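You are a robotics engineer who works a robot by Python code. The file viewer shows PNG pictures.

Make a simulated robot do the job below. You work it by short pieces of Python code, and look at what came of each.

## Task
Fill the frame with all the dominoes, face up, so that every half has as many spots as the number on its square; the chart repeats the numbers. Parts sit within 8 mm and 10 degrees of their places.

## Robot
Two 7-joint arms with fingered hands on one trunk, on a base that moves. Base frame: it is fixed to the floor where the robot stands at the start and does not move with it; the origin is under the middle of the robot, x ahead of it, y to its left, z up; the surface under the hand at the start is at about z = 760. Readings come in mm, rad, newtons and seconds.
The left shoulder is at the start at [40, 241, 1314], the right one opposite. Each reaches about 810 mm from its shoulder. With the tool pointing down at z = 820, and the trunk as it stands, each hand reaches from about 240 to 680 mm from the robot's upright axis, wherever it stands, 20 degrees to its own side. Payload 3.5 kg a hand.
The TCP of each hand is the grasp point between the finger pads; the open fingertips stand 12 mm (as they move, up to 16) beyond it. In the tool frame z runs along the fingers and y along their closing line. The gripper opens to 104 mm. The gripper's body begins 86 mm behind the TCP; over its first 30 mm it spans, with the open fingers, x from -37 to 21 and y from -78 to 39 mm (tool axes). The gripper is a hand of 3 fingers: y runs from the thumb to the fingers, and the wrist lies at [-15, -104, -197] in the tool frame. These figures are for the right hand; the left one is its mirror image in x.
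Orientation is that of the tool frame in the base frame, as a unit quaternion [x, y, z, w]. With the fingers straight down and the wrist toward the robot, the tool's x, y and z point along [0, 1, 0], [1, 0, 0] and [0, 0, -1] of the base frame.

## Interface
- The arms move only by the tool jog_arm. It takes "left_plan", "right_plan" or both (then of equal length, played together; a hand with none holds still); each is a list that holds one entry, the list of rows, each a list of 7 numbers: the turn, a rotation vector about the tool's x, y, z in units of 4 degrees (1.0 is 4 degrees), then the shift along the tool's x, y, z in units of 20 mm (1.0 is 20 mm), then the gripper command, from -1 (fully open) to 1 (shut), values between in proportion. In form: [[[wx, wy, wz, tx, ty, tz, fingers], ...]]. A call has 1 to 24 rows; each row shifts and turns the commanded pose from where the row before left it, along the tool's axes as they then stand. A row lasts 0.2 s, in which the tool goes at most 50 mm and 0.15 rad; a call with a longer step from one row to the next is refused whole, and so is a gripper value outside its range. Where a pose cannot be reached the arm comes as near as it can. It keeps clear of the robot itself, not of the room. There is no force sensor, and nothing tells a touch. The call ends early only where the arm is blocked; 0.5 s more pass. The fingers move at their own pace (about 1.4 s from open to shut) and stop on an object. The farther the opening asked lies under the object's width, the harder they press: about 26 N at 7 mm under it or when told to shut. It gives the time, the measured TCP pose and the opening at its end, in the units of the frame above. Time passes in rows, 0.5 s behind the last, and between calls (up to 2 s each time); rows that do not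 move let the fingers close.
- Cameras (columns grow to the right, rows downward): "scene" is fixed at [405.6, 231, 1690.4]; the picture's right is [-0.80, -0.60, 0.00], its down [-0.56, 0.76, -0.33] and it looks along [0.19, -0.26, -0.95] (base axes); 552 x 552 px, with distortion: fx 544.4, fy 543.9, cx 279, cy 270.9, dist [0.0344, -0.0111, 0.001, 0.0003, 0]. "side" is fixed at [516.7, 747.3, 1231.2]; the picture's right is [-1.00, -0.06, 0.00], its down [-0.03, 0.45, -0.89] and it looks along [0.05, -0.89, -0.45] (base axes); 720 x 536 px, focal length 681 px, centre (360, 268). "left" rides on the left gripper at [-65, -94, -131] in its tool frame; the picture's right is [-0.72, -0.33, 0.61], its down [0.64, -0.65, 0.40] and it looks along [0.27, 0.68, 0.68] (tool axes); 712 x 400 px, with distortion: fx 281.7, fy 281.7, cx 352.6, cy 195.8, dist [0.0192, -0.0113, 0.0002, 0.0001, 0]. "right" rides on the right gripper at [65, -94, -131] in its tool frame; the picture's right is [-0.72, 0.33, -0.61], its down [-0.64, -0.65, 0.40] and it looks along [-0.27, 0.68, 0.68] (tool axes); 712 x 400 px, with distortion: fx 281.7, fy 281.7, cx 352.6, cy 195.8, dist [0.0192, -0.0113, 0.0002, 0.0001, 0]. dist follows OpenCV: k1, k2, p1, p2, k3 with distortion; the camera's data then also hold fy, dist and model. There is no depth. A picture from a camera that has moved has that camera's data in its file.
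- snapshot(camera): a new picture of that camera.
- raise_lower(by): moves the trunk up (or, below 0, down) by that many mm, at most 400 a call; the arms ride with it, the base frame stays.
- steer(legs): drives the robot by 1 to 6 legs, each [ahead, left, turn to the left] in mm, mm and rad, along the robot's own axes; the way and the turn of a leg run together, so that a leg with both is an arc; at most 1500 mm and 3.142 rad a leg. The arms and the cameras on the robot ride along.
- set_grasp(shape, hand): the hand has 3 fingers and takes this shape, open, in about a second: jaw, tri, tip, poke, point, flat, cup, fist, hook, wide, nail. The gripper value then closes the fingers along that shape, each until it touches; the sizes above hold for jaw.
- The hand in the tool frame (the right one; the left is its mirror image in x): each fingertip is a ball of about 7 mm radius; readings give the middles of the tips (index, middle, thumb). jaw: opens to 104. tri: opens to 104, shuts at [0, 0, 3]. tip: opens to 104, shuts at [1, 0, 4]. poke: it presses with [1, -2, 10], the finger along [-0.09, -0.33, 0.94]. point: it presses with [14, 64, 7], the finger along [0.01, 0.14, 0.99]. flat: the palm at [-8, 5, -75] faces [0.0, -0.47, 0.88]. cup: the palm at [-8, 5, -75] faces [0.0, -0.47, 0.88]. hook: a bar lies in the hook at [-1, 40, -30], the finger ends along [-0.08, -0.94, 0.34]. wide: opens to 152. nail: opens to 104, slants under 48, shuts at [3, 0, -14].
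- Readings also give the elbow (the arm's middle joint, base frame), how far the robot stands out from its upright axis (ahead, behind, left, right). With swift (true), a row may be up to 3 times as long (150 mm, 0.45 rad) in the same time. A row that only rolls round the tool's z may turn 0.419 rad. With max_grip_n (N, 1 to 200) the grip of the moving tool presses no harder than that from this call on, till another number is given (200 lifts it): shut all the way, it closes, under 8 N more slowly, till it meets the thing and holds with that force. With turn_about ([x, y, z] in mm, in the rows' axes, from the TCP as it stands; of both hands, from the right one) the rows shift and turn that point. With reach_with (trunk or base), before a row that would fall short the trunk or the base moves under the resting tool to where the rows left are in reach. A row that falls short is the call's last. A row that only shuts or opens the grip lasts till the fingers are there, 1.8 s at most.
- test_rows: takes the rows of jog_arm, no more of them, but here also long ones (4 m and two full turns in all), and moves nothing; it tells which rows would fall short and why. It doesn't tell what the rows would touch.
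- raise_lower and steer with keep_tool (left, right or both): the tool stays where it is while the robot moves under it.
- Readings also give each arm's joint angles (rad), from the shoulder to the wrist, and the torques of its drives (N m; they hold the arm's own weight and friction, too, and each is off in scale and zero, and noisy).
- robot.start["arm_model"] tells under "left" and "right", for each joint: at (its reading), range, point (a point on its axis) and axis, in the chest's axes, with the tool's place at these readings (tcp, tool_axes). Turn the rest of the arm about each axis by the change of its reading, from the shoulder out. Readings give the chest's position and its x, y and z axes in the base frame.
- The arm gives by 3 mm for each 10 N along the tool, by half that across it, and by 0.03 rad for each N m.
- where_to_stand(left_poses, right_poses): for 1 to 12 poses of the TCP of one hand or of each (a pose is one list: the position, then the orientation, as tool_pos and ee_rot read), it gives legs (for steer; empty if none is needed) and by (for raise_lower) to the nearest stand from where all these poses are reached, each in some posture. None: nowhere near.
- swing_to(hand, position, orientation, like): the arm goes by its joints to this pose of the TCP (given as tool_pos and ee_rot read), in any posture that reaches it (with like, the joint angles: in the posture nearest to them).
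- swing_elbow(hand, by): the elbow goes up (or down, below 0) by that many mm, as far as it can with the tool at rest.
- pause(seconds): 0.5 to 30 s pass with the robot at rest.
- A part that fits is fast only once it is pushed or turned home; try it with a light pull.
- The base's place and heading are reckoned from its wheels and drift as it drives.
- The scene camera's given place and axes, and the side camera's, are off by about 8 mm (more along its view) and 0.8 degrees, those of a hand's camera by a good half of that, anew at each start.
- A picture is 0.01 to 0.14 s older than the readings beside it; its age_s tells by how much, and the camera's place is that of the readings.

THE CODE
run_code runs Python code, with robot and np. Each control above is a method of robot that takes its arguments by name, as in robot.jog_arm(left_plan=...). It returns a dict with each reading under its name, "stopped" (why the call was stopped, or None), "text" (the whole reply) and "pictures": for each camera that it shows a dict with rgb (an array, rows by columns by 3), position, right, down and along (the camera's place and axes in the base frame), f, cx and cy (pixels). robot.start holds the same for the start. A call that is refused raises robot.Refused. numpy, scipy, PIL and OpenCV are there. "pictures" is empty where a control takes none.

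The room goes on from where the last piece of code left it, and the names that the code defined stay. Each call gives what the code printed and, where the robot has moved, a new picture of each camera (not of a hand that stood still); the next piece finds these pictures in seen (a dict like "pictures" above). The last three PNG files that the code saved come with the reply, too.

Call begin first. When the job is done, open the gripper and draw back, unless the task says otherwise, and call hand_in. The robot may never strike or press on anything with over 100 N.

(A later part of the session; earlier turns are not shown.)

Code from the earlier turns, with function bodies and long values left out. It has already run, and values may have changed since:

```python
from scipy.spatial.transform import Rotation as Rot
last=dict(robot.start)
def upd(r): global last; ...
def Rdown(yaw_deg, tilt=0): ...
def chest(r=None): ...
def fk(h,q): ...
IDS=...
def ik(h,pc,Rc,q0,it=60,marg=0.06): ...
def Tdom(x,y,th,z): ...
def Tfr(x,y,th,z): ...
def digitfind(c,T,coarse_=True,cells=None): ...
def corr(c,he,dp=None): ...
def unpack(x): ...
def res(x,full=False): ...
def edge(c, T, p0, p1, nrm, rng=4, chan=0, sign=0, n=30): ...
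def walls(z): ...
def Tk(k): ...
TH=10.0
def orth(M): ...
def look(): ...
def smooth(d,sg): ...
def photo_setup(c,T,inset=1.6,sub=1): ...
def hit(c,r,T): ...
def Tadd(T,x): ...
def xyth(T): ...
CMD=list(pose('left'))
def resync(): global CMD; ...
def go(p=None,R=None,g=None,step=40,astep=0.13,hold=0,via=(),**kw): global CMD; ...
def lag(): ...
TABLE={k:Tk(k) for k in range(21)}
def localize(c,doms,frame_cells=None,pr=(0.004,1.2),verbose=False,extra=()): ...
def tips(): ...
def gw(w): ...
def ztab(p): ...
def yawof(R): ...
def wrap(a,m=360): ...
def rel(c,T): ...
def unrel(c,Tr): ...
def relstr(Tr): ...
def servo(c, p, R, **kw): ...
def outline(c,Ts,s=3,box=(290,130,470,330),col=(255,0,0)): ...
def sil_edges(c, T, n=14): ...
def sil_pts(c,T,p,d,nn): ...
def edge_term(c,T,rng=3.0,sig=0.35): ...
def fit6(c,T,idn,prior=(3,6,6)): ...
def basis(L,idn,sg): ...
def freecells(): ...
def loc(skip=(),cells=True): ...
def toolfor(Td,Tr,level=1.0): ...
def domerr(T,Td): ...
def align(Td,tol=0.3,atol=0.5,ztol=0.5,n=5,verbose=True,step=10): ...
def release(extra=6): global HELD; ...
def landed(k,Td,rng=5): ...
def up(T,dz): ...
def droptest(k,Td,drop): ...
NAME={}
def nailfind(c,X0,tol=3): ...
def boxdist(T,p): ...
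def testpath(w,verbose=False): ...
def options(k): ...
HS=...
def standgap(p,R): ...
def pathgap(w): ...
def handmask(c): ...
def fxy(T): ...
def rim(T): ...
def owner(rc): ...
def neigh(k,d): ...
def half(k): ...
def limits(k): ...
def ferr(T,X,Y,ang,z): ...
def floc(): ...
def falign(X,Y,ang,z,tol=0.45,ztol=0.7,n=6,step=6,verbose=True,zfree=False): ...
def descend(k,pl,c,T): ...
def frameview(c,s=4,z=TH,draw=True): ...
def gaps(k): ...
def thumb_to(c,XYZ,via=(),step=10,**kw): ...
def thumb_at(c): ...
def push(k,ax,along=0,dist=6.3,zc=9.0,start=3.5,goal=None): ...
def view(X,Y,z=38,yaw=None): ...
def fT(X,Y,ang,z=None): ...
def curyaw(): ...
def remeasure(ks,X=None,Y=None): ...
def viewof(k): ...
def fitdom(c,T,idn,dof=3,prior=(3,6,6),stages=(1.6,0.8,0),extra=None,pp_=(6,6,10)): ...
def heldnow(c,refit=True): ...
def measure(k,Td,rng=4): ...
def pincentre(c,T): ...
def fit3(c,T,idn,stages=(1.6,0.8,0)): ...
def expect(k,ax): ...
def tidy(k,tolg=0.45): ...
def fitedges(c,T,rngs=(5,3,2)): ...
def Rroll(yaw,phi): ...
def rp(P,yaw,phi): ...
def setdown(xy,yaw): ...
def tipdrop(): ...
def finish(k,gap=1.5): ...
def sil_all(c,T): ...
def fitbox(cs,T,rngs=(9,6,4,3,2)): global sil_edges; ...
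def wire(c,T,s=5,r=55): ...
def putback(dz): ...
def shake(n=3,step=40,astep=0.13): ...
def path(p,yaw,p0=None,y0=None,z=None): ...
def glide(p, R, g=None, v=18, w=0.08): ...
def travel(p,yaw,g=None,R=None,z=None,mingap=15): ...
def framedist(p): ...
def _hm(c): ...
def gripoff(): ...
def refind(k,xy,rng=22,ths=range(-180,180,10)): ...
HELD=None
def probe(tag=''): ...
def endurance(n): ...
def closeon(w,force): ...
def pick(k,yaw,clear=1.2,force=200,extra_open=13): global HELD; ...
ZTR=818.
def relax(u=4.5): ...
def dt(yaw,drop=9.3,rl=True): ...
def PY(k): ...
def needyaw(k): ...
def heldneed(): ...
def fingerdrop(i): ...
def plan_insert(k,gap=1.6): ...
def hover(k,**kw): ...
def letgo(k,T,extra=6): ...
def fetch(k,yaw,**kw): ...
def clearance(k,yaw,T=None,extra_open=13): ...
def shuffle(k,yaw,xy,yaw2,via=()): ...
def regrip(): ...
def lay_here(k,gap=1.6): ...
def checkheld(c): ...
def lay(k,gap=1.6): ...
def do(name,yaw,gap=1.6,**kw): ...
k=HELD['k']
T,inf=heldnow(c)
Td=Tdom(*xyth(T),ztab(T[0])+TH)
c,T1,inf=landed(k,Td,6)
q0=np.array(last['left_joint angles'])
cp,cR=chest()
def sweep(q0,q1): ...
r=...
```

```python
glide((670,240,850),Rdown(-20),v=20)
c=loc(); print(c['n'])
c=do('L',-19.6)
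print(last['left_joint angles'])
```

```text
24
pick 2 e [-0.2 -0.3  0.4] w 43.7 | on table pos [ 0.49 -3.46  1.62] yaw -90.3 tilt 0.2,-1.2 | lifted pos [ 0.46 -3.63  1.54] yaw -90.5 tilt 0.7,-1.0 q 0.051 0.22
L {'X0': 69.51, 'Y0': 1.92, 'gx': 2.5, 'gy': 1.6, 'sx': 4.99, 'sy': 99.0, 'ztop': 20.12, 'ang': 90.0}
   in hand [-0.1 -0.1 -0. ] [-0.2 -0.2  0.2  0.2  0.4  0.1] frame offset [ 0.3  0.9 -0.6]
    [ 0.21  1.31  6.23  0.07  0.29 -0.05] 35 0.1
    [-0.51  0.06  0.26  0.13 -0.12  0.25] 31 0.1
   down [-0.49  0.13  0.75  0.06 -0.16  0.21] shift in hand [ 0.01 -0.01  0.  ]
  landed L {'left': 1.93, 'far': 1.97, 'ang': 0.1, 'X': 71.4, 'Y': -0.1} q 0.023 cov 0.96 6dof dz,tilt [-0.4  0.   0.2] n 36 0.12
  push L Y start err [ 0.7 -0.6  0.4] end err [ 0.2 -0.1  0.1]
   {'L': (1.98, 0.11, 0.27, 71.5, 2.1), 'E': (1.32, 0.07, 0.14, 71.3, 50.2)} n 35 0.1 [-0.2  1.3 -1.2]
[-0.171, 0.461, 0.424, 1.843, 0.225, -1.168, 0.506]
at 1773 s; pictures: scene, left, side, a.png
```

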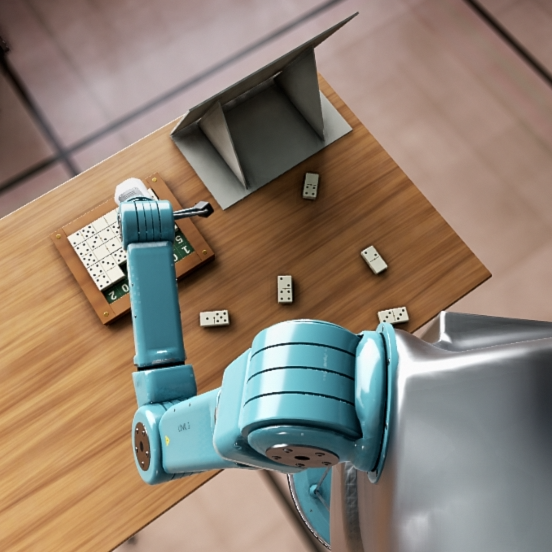

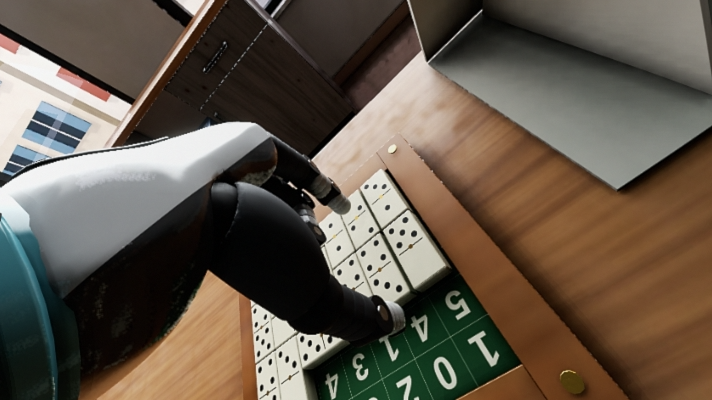

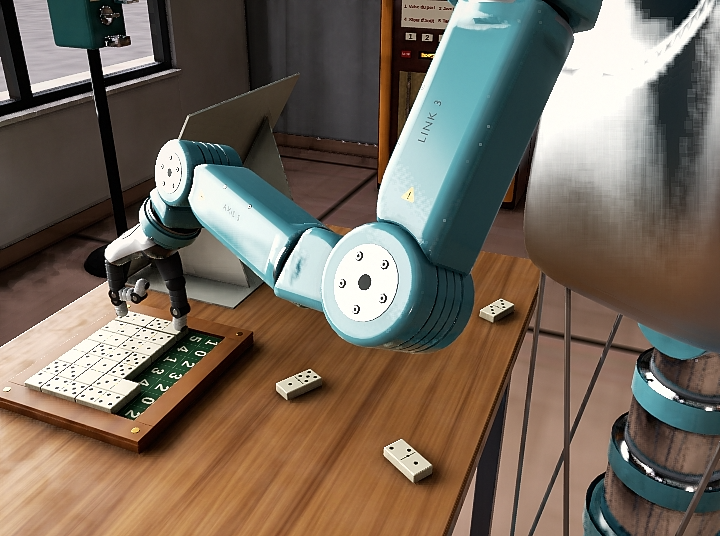

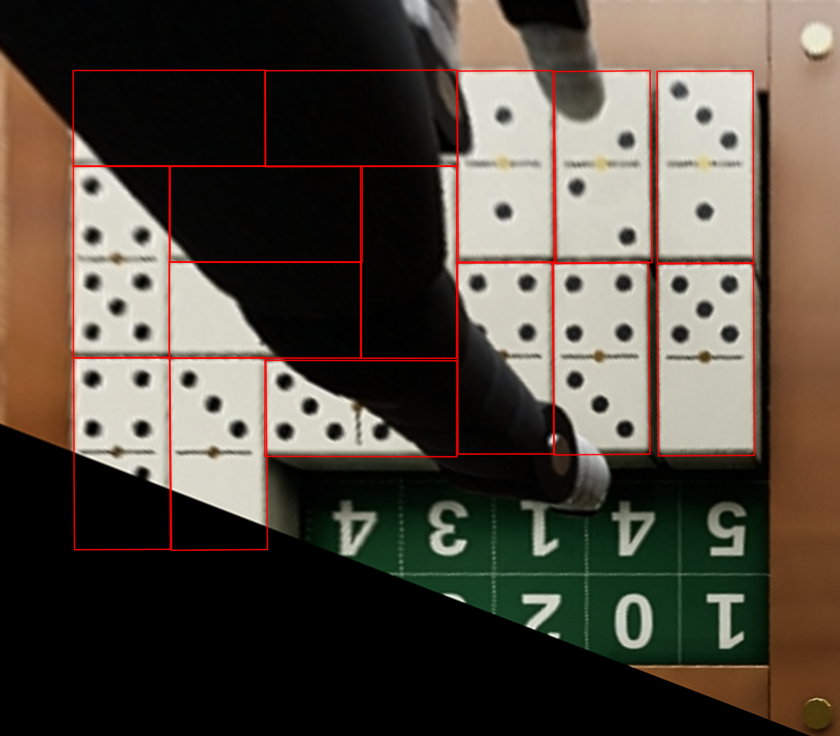

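```python
k=NAME['U']; print(xyth(TABLE[k]), needyaw(k), PY(k), clearance(k,-202))
for j in robot.start['arm_model']['left']['joints'] if 'joints' in robot.start['arm_model']['left'] else []: print(j['range'])
travel((610,100,ZTR),-110); print(last['left_joint angles'],last['left_elbow'])
travel((535,-20,ZTR),-156); print(last['left_joint angles'],last['left_elbow'])
print(testpath(path((460,-139,ZTR),-202),True))
```

```text
[ 460.479 -139.466  157.933] -202.06662249705886 -109.64019148220217 48.69097557868514
[-0.918, 0.794, 0.478, 2.112, 1.45, -0.853, -1.07] [536.6, 421.5, 1118.7]
[-0.019, 0.925, -0.326, 2.012, 1.401, -1.25, -1.246] [627.0, 287.6, 1056.7]
True
at 1780 s; pictures: scene, left, side
```

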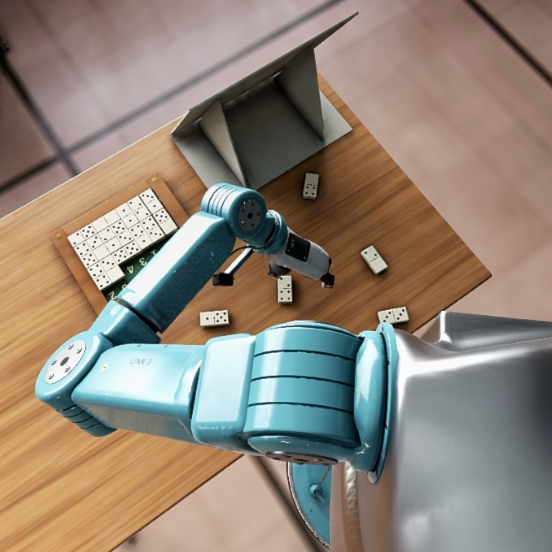

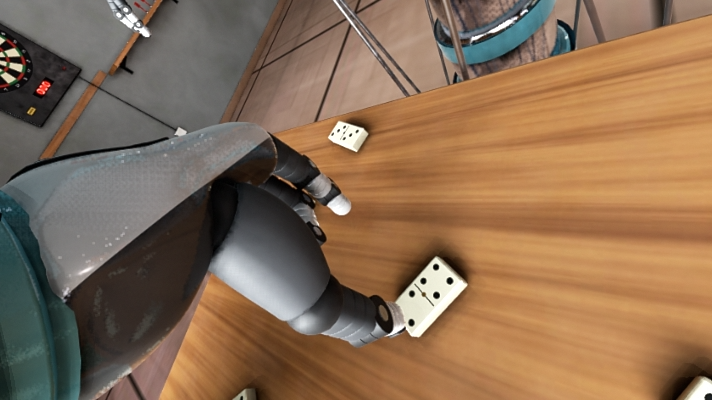

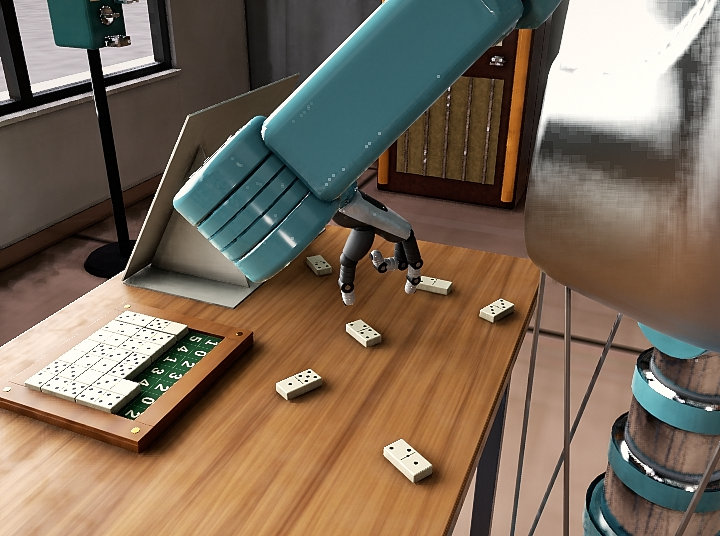

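```python
T=TABLE[k]
travel(np.r_[T[0][:2],T[0][2]+24],-202,g=gw(61)); print(last['left_joint angles'],last['left_elbow'],last['chest position'])
c=loc(skip=(k,)); print(c['n']); c=loc(); print(c['n'],c['tp'],CMD[0])
```

```text
[0.628, 0.415, -0.841, 1.48, 1.295, -1.7, -1.724] [585.9, 84.0, 1012.4] [197.7, 70.5, 1249.7]
9
11 [ 461.    -139.004  794.459] [ 460.479 -139.466  795.581]
at 1784 s; pictures: scene, left, side
```

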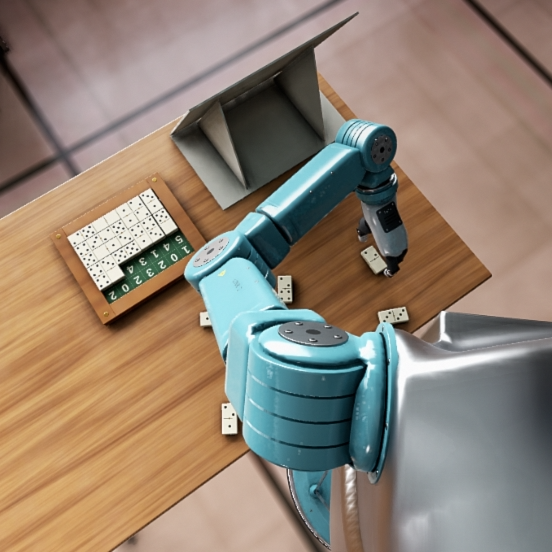

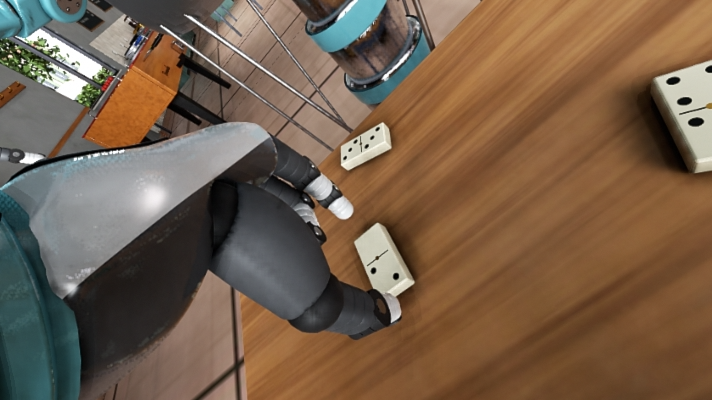

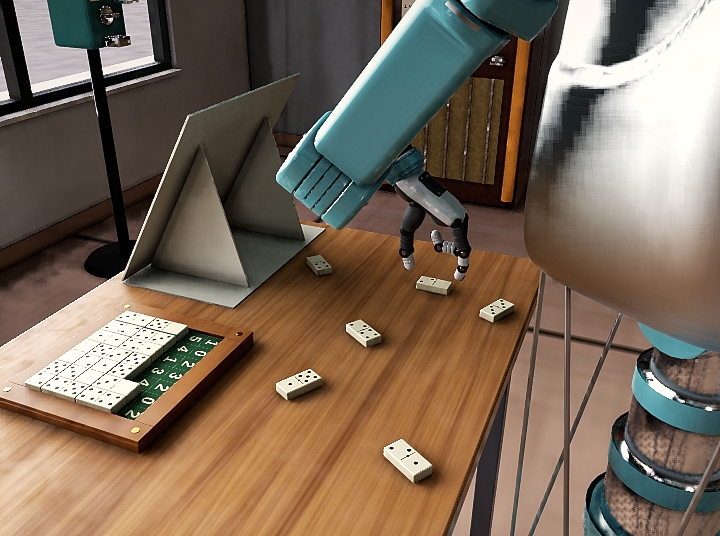

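```python
c=pick(k,-202,clear=1.0,force=200)
travel((520,0,ZTR),-156); print(last['left_joint angles']); print(checkheld(loc()))
travel((610,100,ZTR),-110); print(last['left_joint angles']); print(checkheld(loc())); print(heldneed(), plan_insert(k,1.6))
```

```text
pick 5 e [-0.5  0.2 -0.7] w 43.6 | on table pos [ 0.19 -1.35  1.24] yaw -89.8 tilt 0.0,-0.8 | lifted pos [-0.04 -1.75  1.07] yaw -90.2 tilt 0.0,-1.0 q 0.039 0.21
[-0.122, 0.969, -0.304, 2.087, 1.398, -1.185, -1.236]
(array([-0.04 , -0.011, -0.   , -0.   , -0.   ,  0.001]), array([-0.18 , -0.12 ,  0.191,  0.073,  0.045,  0.042]))
[-0.916, 0.805, 0.468, 2.108, 1.447, -0.848, -1.061]
(array([ 0.003, -0.085, -0.   , -0.   , -0.   ,  0.087]), array([ 0.037, -0.035, -0.046,  0.47 , -0.035,  0.211]))
0.10254057796021243 {'X0': -62.650000000000006, 'Y0': np.float64(-57.58341529240417), 'gx': 1.8, 'gy': np.float64(2.1582923537979184), 'sx': 99, 'sy': np.float64(4.316584707595837), 'ztop': 15.150136472444572, 'ang': np.float64(0.0)}
at 1797 s; pictures: scene, left, side
```

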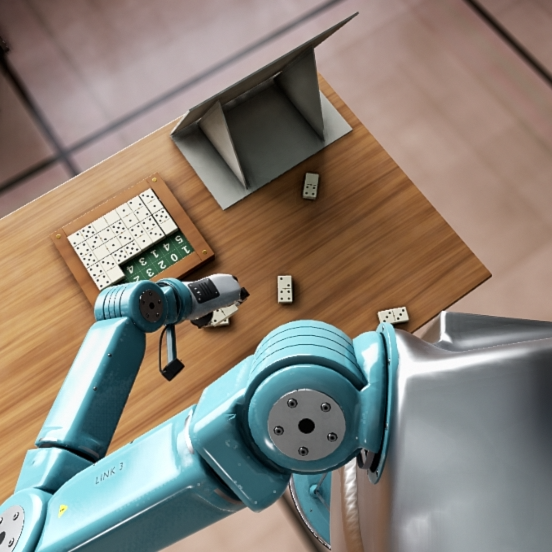

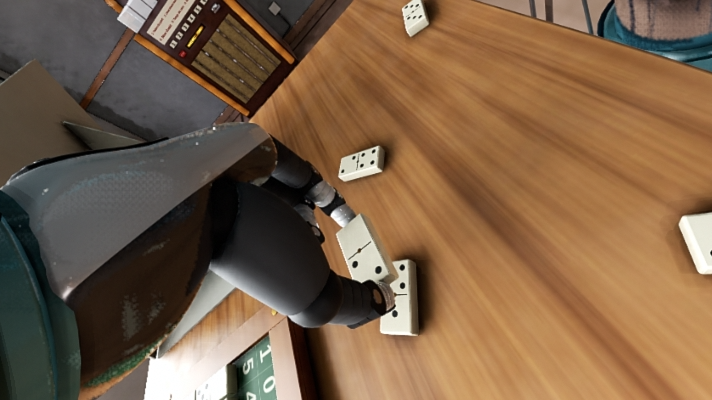

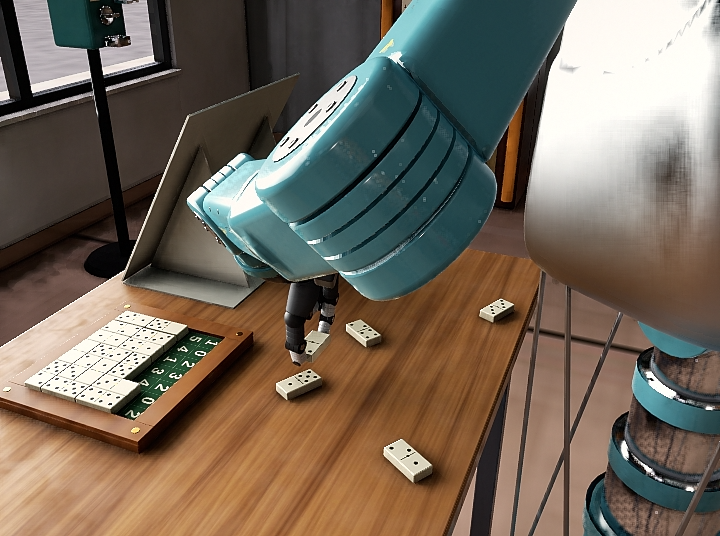

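```python
c=finish(k,1.6); print(last['left_joint angles'])
```

```text
U {'X0': -62.65, 'Y0': -57.58, 'gx': 1.8, 'gy': 2.16, 'sx': 99.0, 'sy': 4.32, 'ztop': 15.15, 'ang': 0.0}
   in hand [-0.1 -0.1 -0.1] [-0.2 -0.2  0.1  0.5  0.3  0. ] frame offset [-0.4  0.3  0.7]
    [-0.25 -0.27  7.19 -0.22  0.02  0.19] 15 0.08
    [ 0.52  0.43 -0.12  0.25  0.12  0.31] 7 0.06
   down [ 1.12 -0.01  1.08  0.56  0.14  0.28] shift in hand [-0.03 -0.06 -0.  ]
  landed U {'left': 4.28, 'far': 1.24, 'ang': 0.94, 'X': -58.4, 'Y': -58.8} q 0.022 cov 0.97 6dof dz,tilt [-0.3 -0.   0.2] n 83 0.1
  push U X start err [-0.6 -0.4  0.8] end err [ 1.   0.8 -0.2]
   {'U': (0.17, 1.21, 0.73, -62.5, -58.8), 'M': (0.05, -0.1, -0.01, -74.6, -21.4), 'N': (-0.08, 0.04, -0.11, -50.7, -21.5)} n 71 0.1 [-0.5 -1.4 -1.2]
[-0.663, 0.499, 0.712, 1.915, 0.543, -0.908, 0.415]
at 1816 s; pictures: scene, left, side, a.png
```

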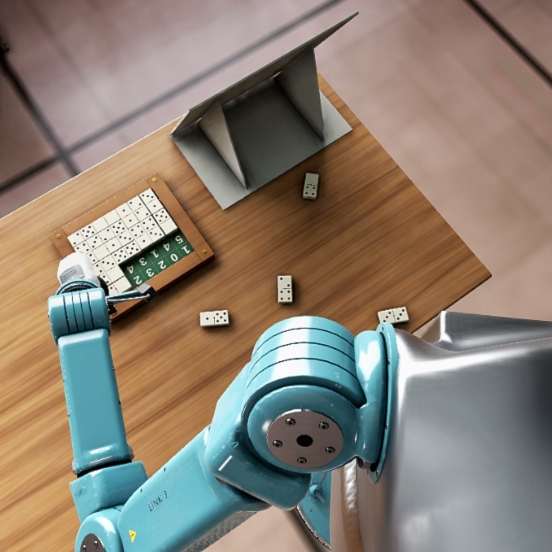

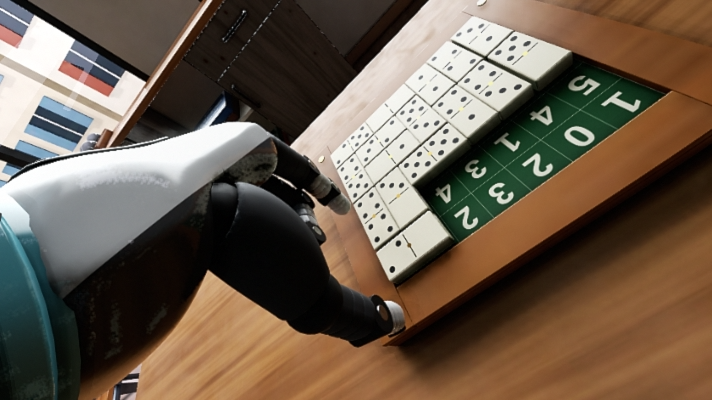

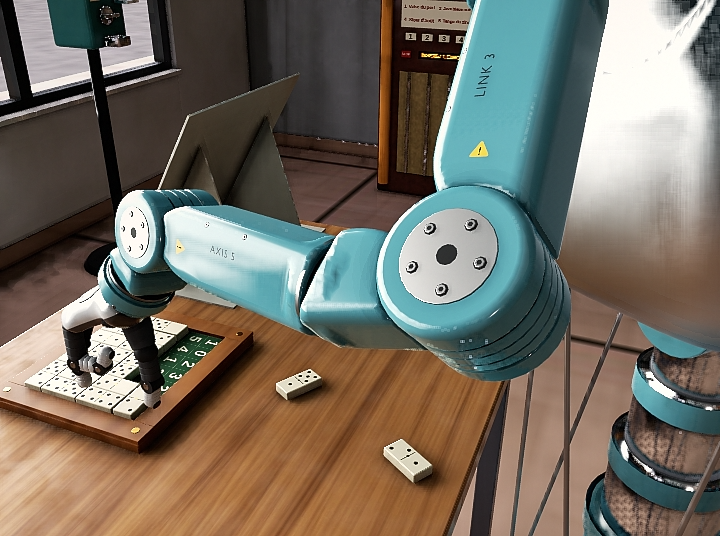

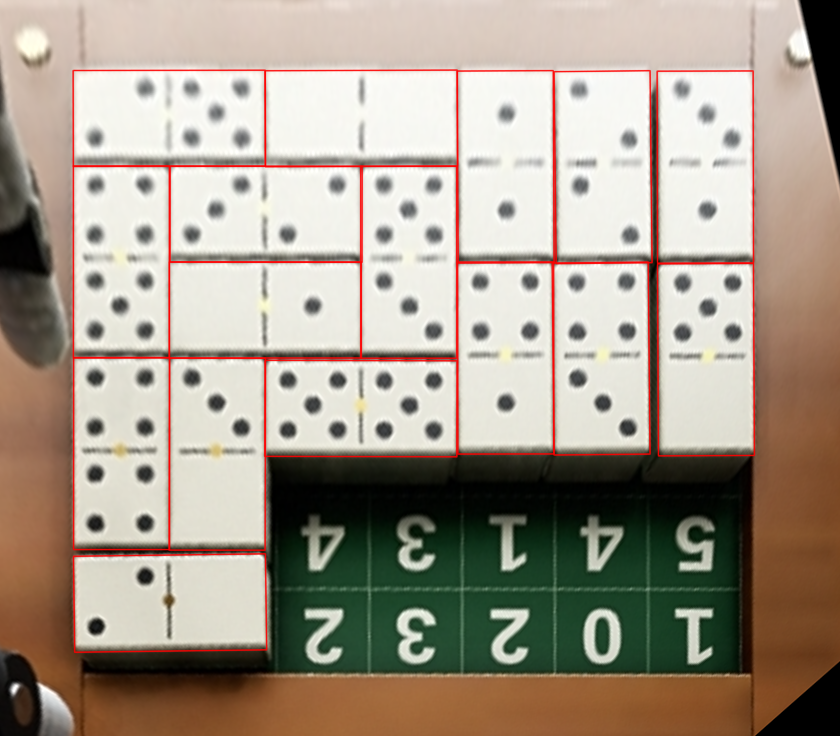

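```python
c=remeasure([NAME[n] for n in 'OHIJKL'])
for n in 'PQRST': print(n, np.round([x if x is not None else np.nan for x in limits(NAME[n])],2), plan_insert(NAME[n],1.6) if HELD else '')
for n in 'HIO': print(n,gaps(NAME[n]))
```

```text
{'O': (-0.14, 0.59, -0.2, -14.8, -10.1), 'H': (-0.37, -0.06, 0.07, -2.8, 26.5), 'I': (-0.07, -0.03, 0.21, -38.7, 14.5), 'J': (-0.09, -0.16, 0.35, 21.2, 2.4), 'K': (-0.08, -0.27, 0.62, 45.2, 2.3), 'L': (1.98, 0.1, 0.12, 71.5, 2.1)} n 48 0.08 [-0.5 -1.3 -1.2]
P [-38.34    nan -22.14 -73.9 ] 
Traceback (most recent call last):
  File "code98", line 2, in <module>
    for n in 'PQRST': print(n, np.round([x if x is not None else np.nan for x in limits(NAME[n])],2), plan_insert(NAME[n],1.6) if HELD else '')
                                                                                 ~~~~~~^^^^^^^^^
  File "code33", line 38, in limits
    X=L[0]+hx+0.3; Y=L[2]-hy-0.3
      ~~~~^~~
TypeError: unsupported operand type(s) for +: 'NoneType' and 'int'
at 1816 s; pictures: none, as the robot has not moved
```

```python
k=NAME['O']; push(k,'Y',dist=5.9); viewof(k); c=remeasure([NAME[n] for n in 'OHI'])
print(limits(NAME['P']))
```

```text
push O Y start err [-0.6  0.4 -0.7] end err [-0.9 -0.9 -0.6]
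   {'O': (-0.15, -0.13, -0.02, -14.8, -9.4), 'H': (-0.32, -0.07, 0.03, -2.8, 26.5), 'I': (-0.01, -0.08, 0.05, -38.7, 14.5)} n 47 0.08 [ 0.7  0.1 -0.5]
[np.float64(-38.344154896865746), None, np.float64(-21.41059927613016), -73.9]
at 1821 s; pictures: scene, left, side
```

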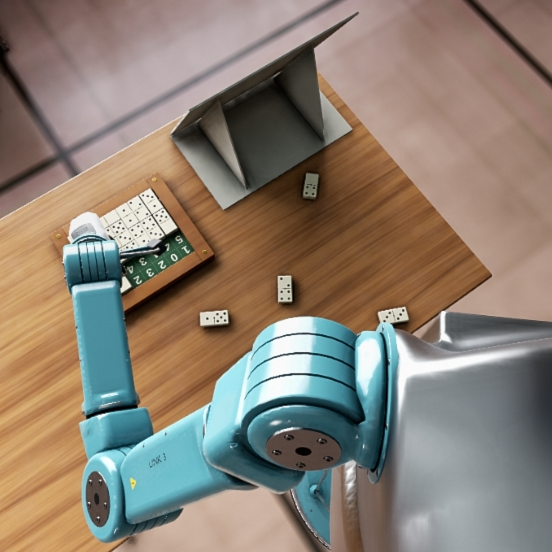

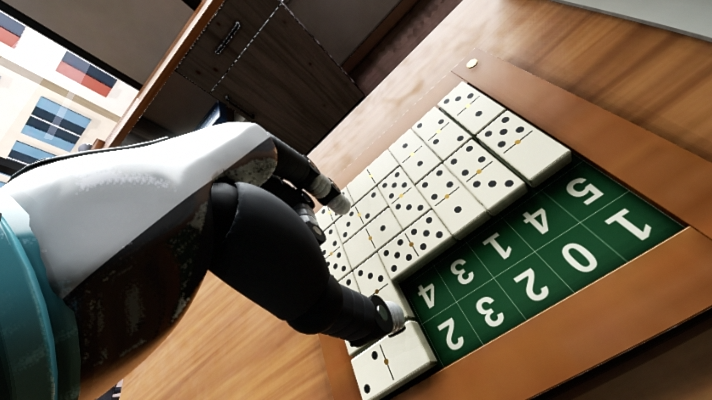

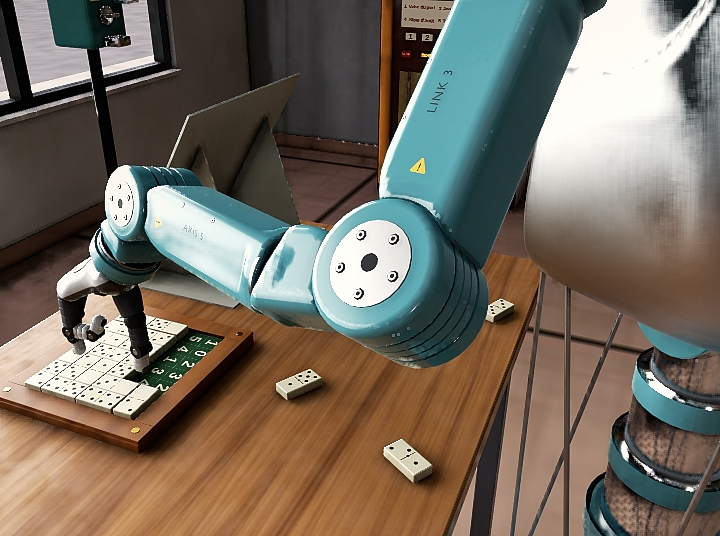

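```python
k=NAME['P']; print(xyth(TABLE[k]),needyaw(k))
travel((610,100,ZTR),-53)
c=fetch(k,-53.4); print(heldneed())
regrip(); print(last['left_joint angles'],heldneed())
```

```text
[558.226  -2.471 126.605] -233.39458431152678
pick 12 e [0.4 0.1 0.4] w 43.4 | on table pos [-0.   -1.59  1.87] yaw 90.0 tilt -0.0,-0.9 | lifted pos [-0.21 -1.47  2.01] yaw 90.1 tilt 0.0,-0.3 q 0.037 0.08
179.9392203839883
set down 12 [701.  298.5  40.1] q 0.024 n 23
pick 12 e [-0.4  0.1  0.1] w 42.7 | on table pos [-1.03 -1.47  0.86] yaw -89.6 tilt 0.0,-1.1 | lifted pos [-0.6  -0.86  1.42] yaw -90.0 tilt -1.3,-0.8 q 0.042 0.52
[-0.805, 0.222, 0.642, 2.155, -0.047, -1.358, 1.492] 0.031676211508653296
at 1865 s; pictures: scene, left, side
```

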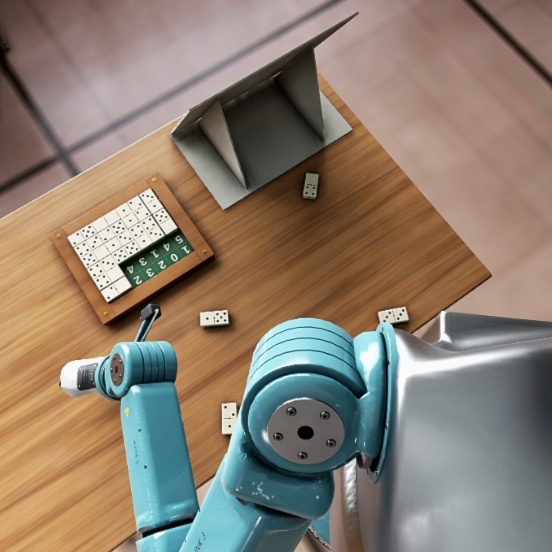

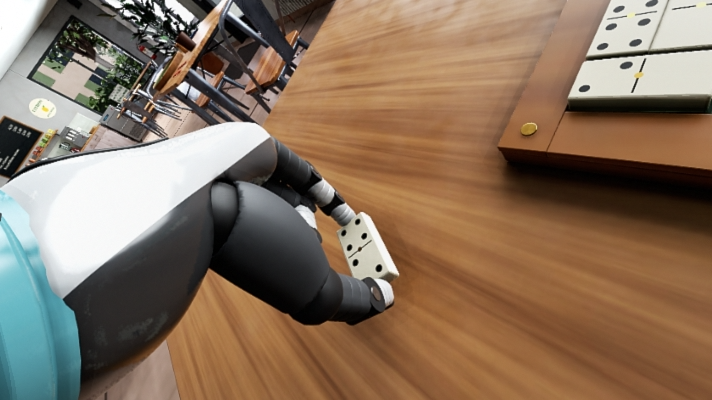

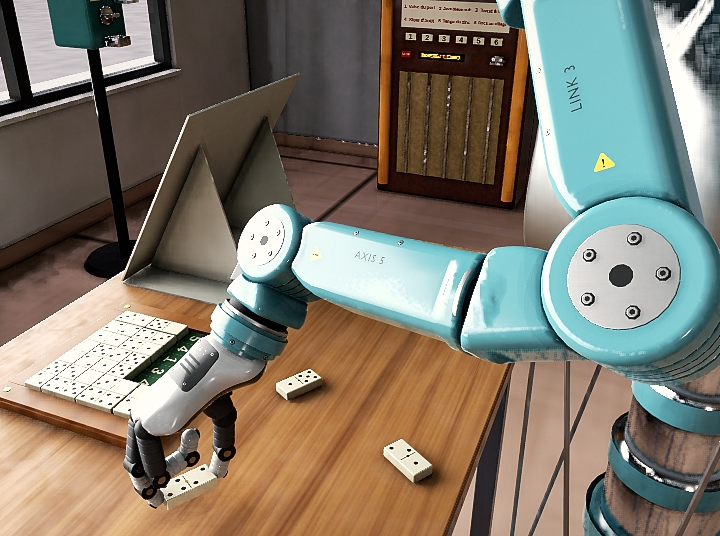

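```python
print(CMD[0]); glide((660,200,CMD[0][2]),Rdown(PY(k),1),v=12,w=0.06); c=loc(); print(checkheld(c), relstr(HELD['Tr']), last['left_gripper_width'], last['left_joint angles'])
```

```text
[701.918 299.319 796.616]
(array([-0.31 ,  0.03 , -0.   ,  0.   , -0.   , -0.374]), array([ 0.274,  0.385, -0.795,  0.532,  0.98 ,  0.011])) pos [-0.57 -1.16  1.41] yaw -90.4 tilt -1.3,-0.8 43.3 [-1.105, 0.436, 0.44, 2.246, 0.002, -0.71, 1.058]
at 1870 s; pictures: scene, left, side
```

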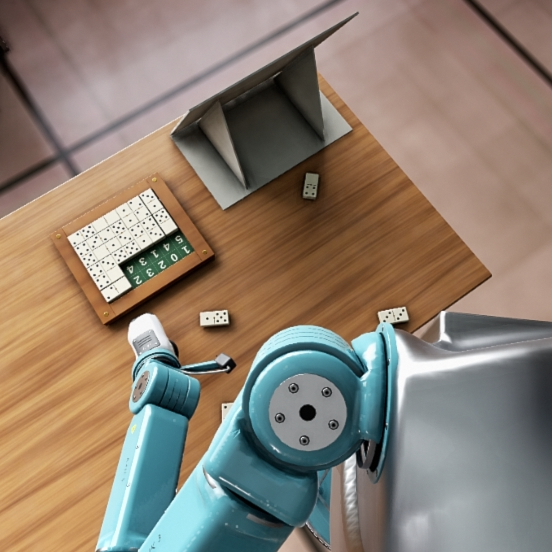

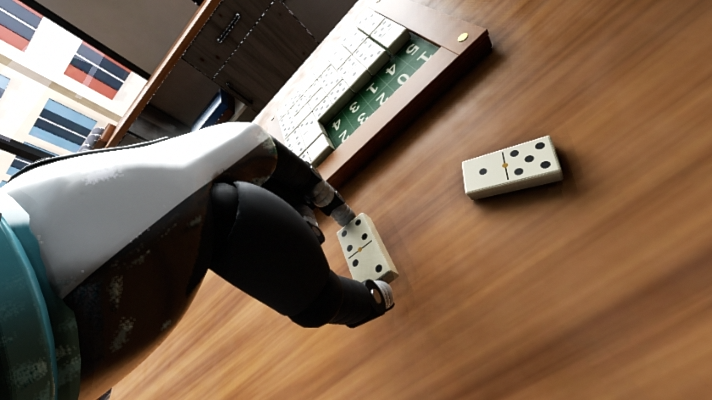

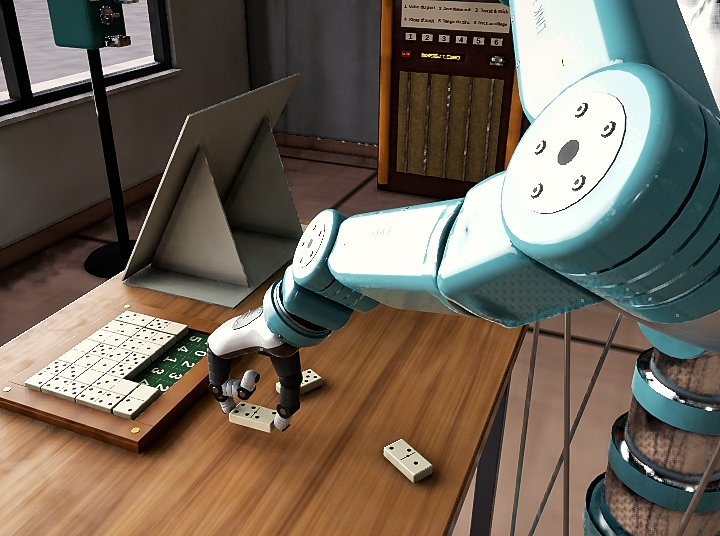

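```python
T=unrel(c,HELD['Tr'])
for i in range(2): T,inf=fit6(c,T,IDS[k],prior=(0.5,2,2))
print(relstr(rel(c,T)),inf['q'],inf.get('erms'))
if inf['q']<0.06: HELD['Tr']=rel(c,T)
print(plan_insert(k,1.6))
c=finish(k,1.6)
```

```text
pos [-0.09 -0.43  2.44] yaw -90.0 tilt -1.9,-1.6 0.0631721714455559 0.132901952877613
{'X0': np.float64(-26.344154896865746), 'Y0': np.float64(-45.41059927613016), 'gx': 1.8, 'gy': 1.7, 'sx': 99, 'sy': np.float64(4.489400723869849), 'ztop': 19.87595973698718, 'ang': np.float64(90.0)}
P {'X0': -26.34, 'Y0': -45.41, 'gx': 1.8, 'gy': 1.7, 'sx': 99.0, 'sy': 4.49, 'ztop': 19.88, 'ang': 90.0}
   in hand [-0.2 -0.1  0. ] [ 0.4  0.3 -0.8  0.8  0.9  0.4] frame offset [1.1 0.4 0.8]
    [ 1.85  0.67  6.58  0.05 -0.   -0.1 ] 46 0.08
    [ 0.01  0.02 -0.69 -0.02  0.23  0.23] 47 0.07
   down [ 0.15  0.14  1.08 -0.07  0.26  0.11] shift in hand [ 0.01 -0.11 -0.  ]
  landed P {'left': 0.52, 'far': 2.09, 'ang': 0.77, 'X': -25.8, 'Y': -47.5} q 0.027 cov 0.97 6dof dz,tilt [-0.6 -0.5 -0.4] n 70 0.06
  push P X start err [0.7 0.  0.1] end err [ 1.6 -0.9  0.5]
   {'P': (-0.4, 2.18, -0.05, -26.7, -47.6), 'O': (-0.11, -0.1, -0.01, -14.7, -9.4)} n 60 0.07 [-1.  -0.4 -1.7]
at 1886 s; pictures: scene, left, side, a.png
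```

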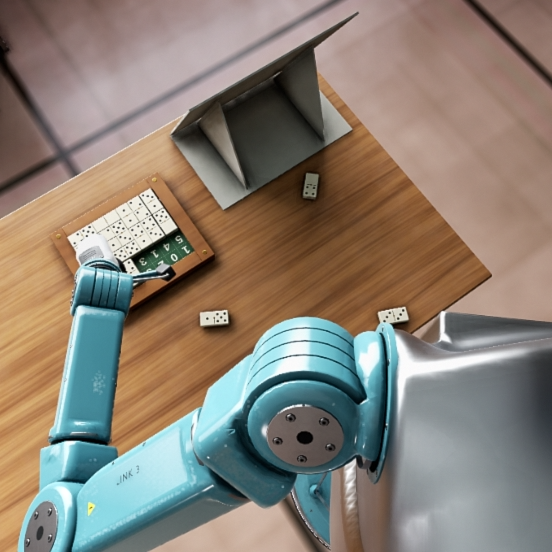

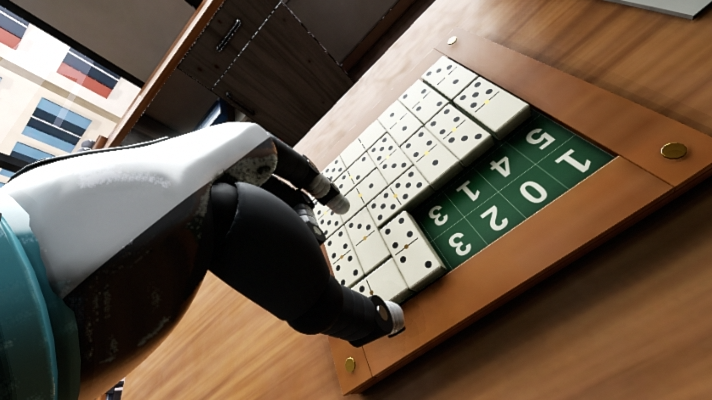

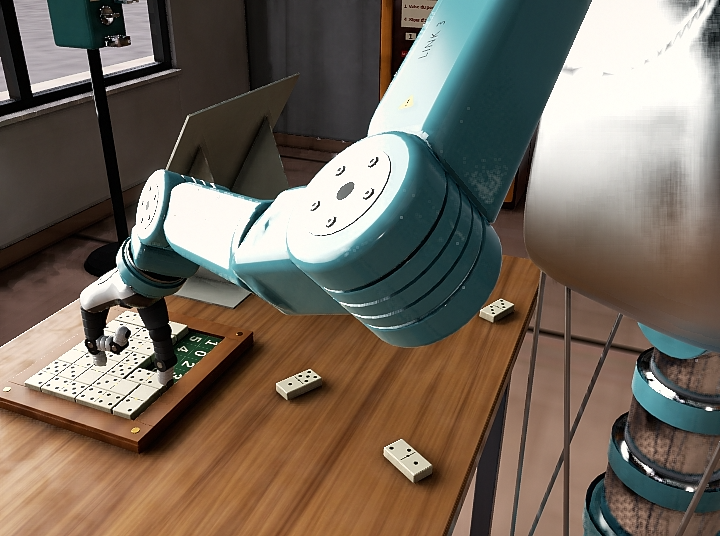

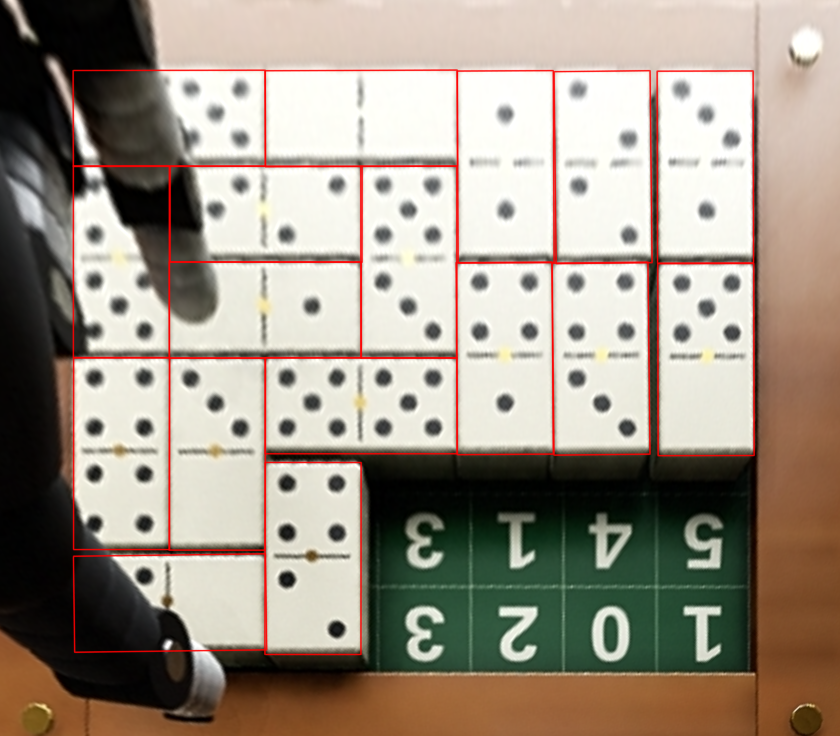

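```python
k=NAME['Q']; print(xyth(TABLE[k]),needyaw(k))
travel((610,100,ZTR),-110)
c=fetch(k,-133.3); print(heldneed(),last['left_joint angles'])
```

```text
[ 378.296  -71.552 -133.32 ] 46.679511913510055
pick 1 e [-0.1  0.6 -0.6] w 42.6 | on table pos [ 0.24 -1.41  2.31] yaw -90.3 tilt -0.2,-0.8 | lifted pos [-0.38 -2.02  2.02] yaw -89.6 tilt -0.8,-0.7 q 0.036 0.1
-0.3863523475494617 [-0.166, 0.456, -0.504, 2.203, 0.642, -1.196, -0.651]
at 1901 s; pictures: scene, left, side
```

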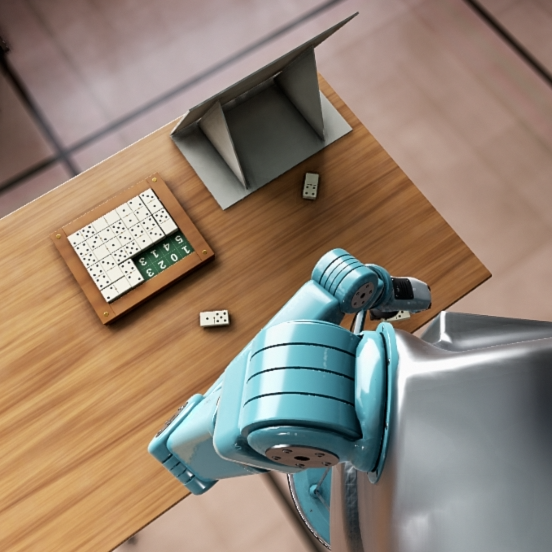

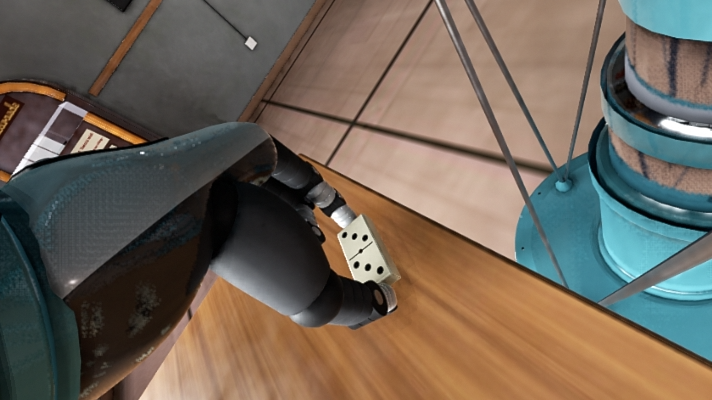

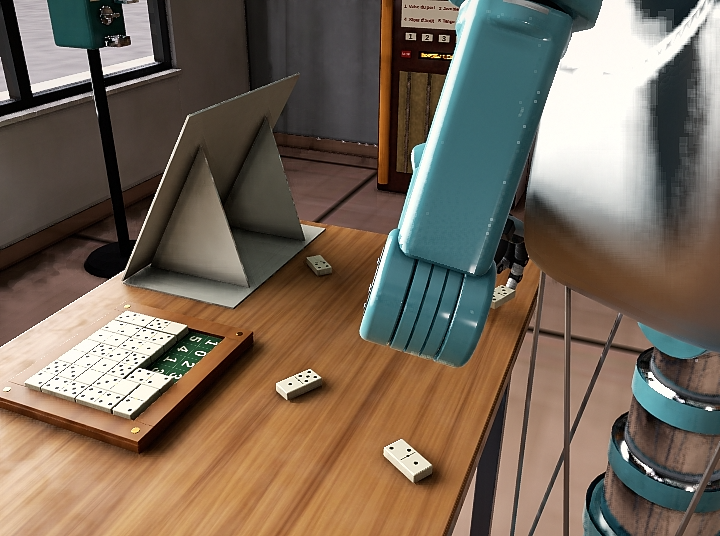

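```python
z=CMD[0][2]
glide((540,20,z),Rdown(-110,1),v=12,w=0.06); c=loc(); print(checkheld(c), relstr(HELD['Tr']), last['left_gripper_width'])
travel((660,200,ZTR),PY(k)); c=loc(); print(checkheld(c), relstr(HELD['Tr']), last['left_gripper_width'], last['left_joint angles'])
```

```text
(array([-0.039, -0.038, -0.   , -0.   , -0.   , -0.051]), array([-0.376, -0.261,  0.469, -0.042,  0.218,  0.008])) pos [-0.42 -2.06  2.02] yaw -89.7 tilt -0.8,-0.7 42.6
(array([ 0.063, -0.03 ,  0.   , -0.   ,  0.   , -0.126]), array([-0.229, -0.229,  0.407, -0.221,  0.213, -0.09 ])) pos [-0.45 -1.99  2.02] yaw -89.8 tilt -0.8,-0.7 42.6 [-0.801, -0.026, 0.738, 2.314, 0.407, -0.929, 0.22]
at 1913 s; pictures: scene, left, side
```

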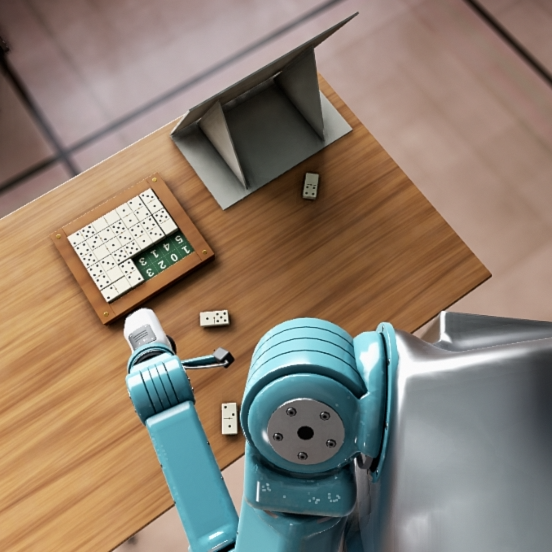

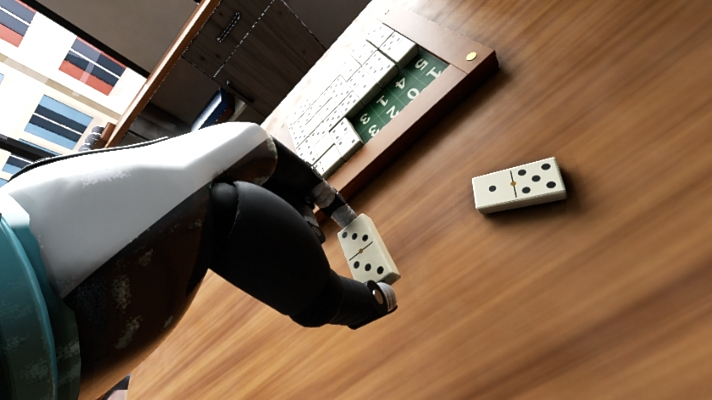

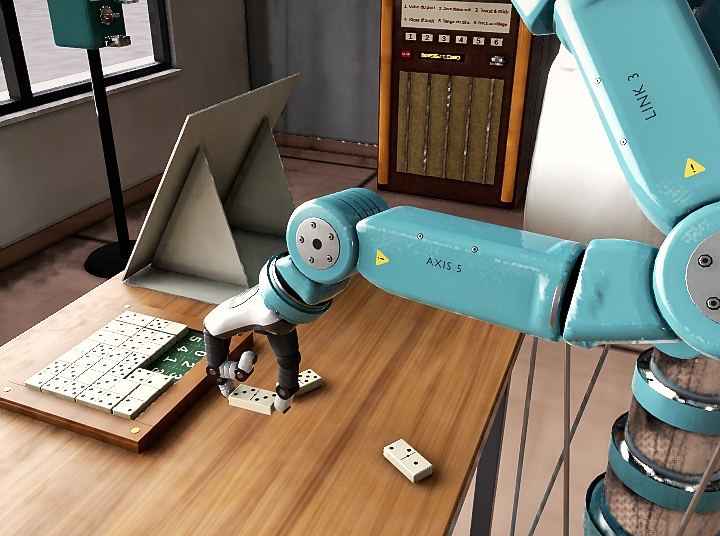

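```python
c=finish(k,1.6)
```

```text
Q {'X0': -2.72, 'Y0': -45.44, 'gx': 1.8, 'gy': 1.7, 'sx': 99.0, 'sy': 4.46, 'ztop': 20.06, 'ang': 90.0}
   in hand [-0.  -0.1 -0. ] [-0.4 -0.3  0.5 -0.   0.3  0. ] frame offset [-0.9 -0.5 -1.4]
    [0.96 0.21 6.51 0.34 0.35 0.08] 40 0.08
    [-0.55  0.36 -0.25 -0.15 -0.25 -0.05] 39 0.08
    [ 0.27  0.2   0.23 -0.16  0.14  0.02] 40 0.08
   down [ 0.67  0.38  0.47 -0.18  0.08 -0.01] shift in hand [-0.01 -0.07 -0.  ]
  landed Q {'left': 0.09, 'far': 1.93, 'ang': 0.35, 'X': -2.6, 'Y': -47.4} q 0.027 cov 0.97 6dof dz,tilt [-0.9 -0.4 -0.5] n 59 0.07
at 1923 s; pictures: scene, left, side, a.png
```

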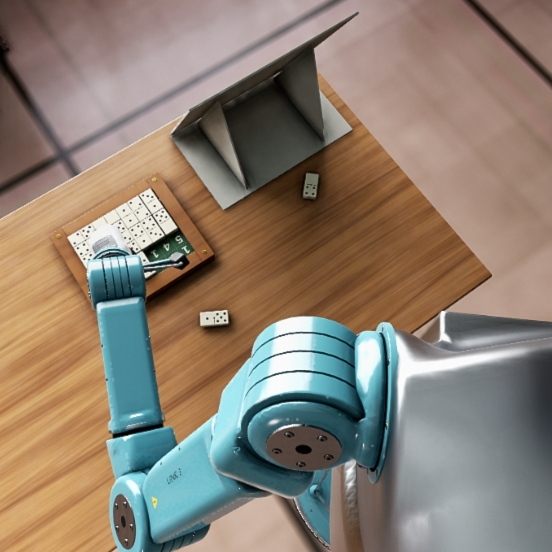

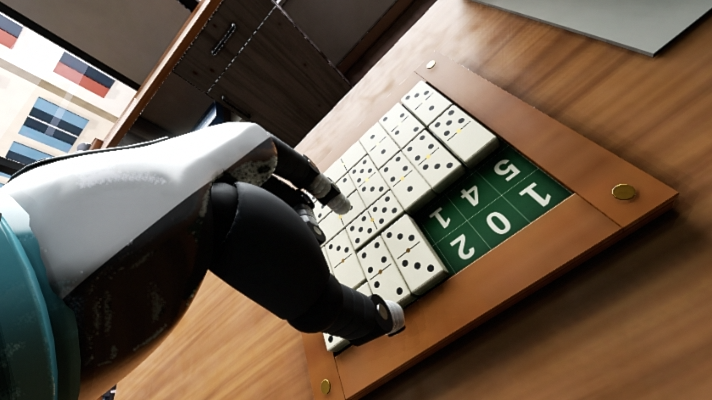

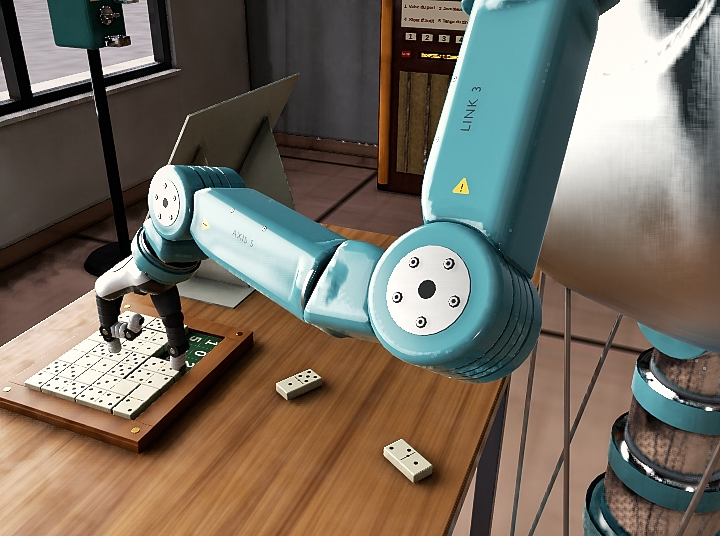

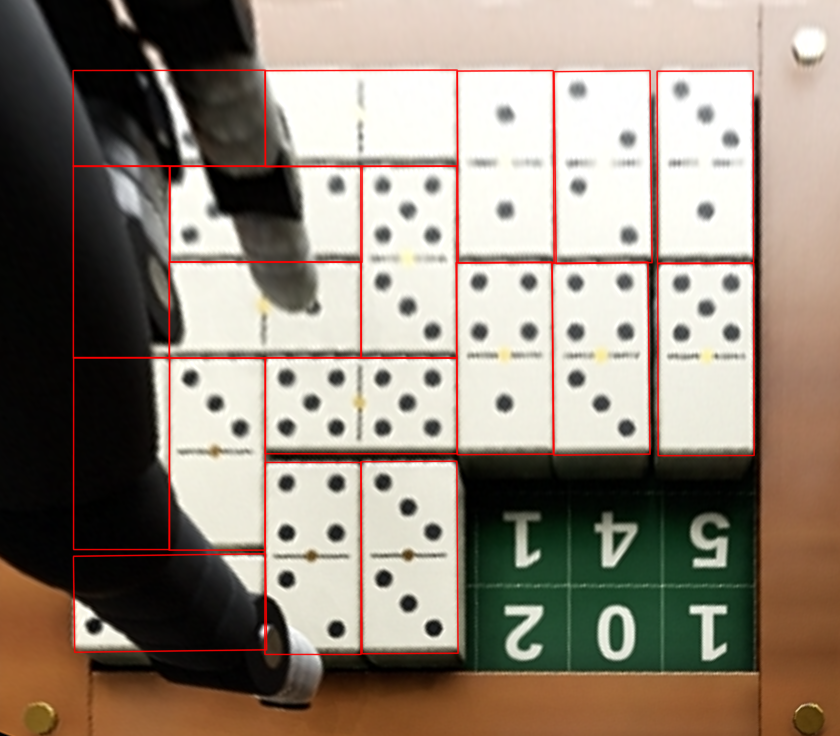

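```python
k=NAME['R']; print(xyth(TABLE[k]),needyaw(k))
travel((610,180,ZTR),-110)
shuffle(k,-141,(665,230),-30,via=[(590,230,-100)]); print(needyaw(k),last['left_joint angles'])
```

```text
[504.321 228.242 128.808] -231.19219451840883
pick 8 e [ 0.4 -0.2  0.3] w 23.0 | on table pos [-1.09 -2.09  1.85] yaw 179.0 tilt 0.3,-2.0 | lifted pos [-1.13 -2.25  1.65] yaw -179.8 tilt -0.4,-3.2 q 0.035 0.46
shifted 8 [ 664.2  230.5 -120.2] q 0.024 n 6
-120.24954717812824 [-0.827, -0.028, 0.822, 2.131, 0.778, -0.738, -0.244]
at 1950 s; pictures: scene, left, side
```

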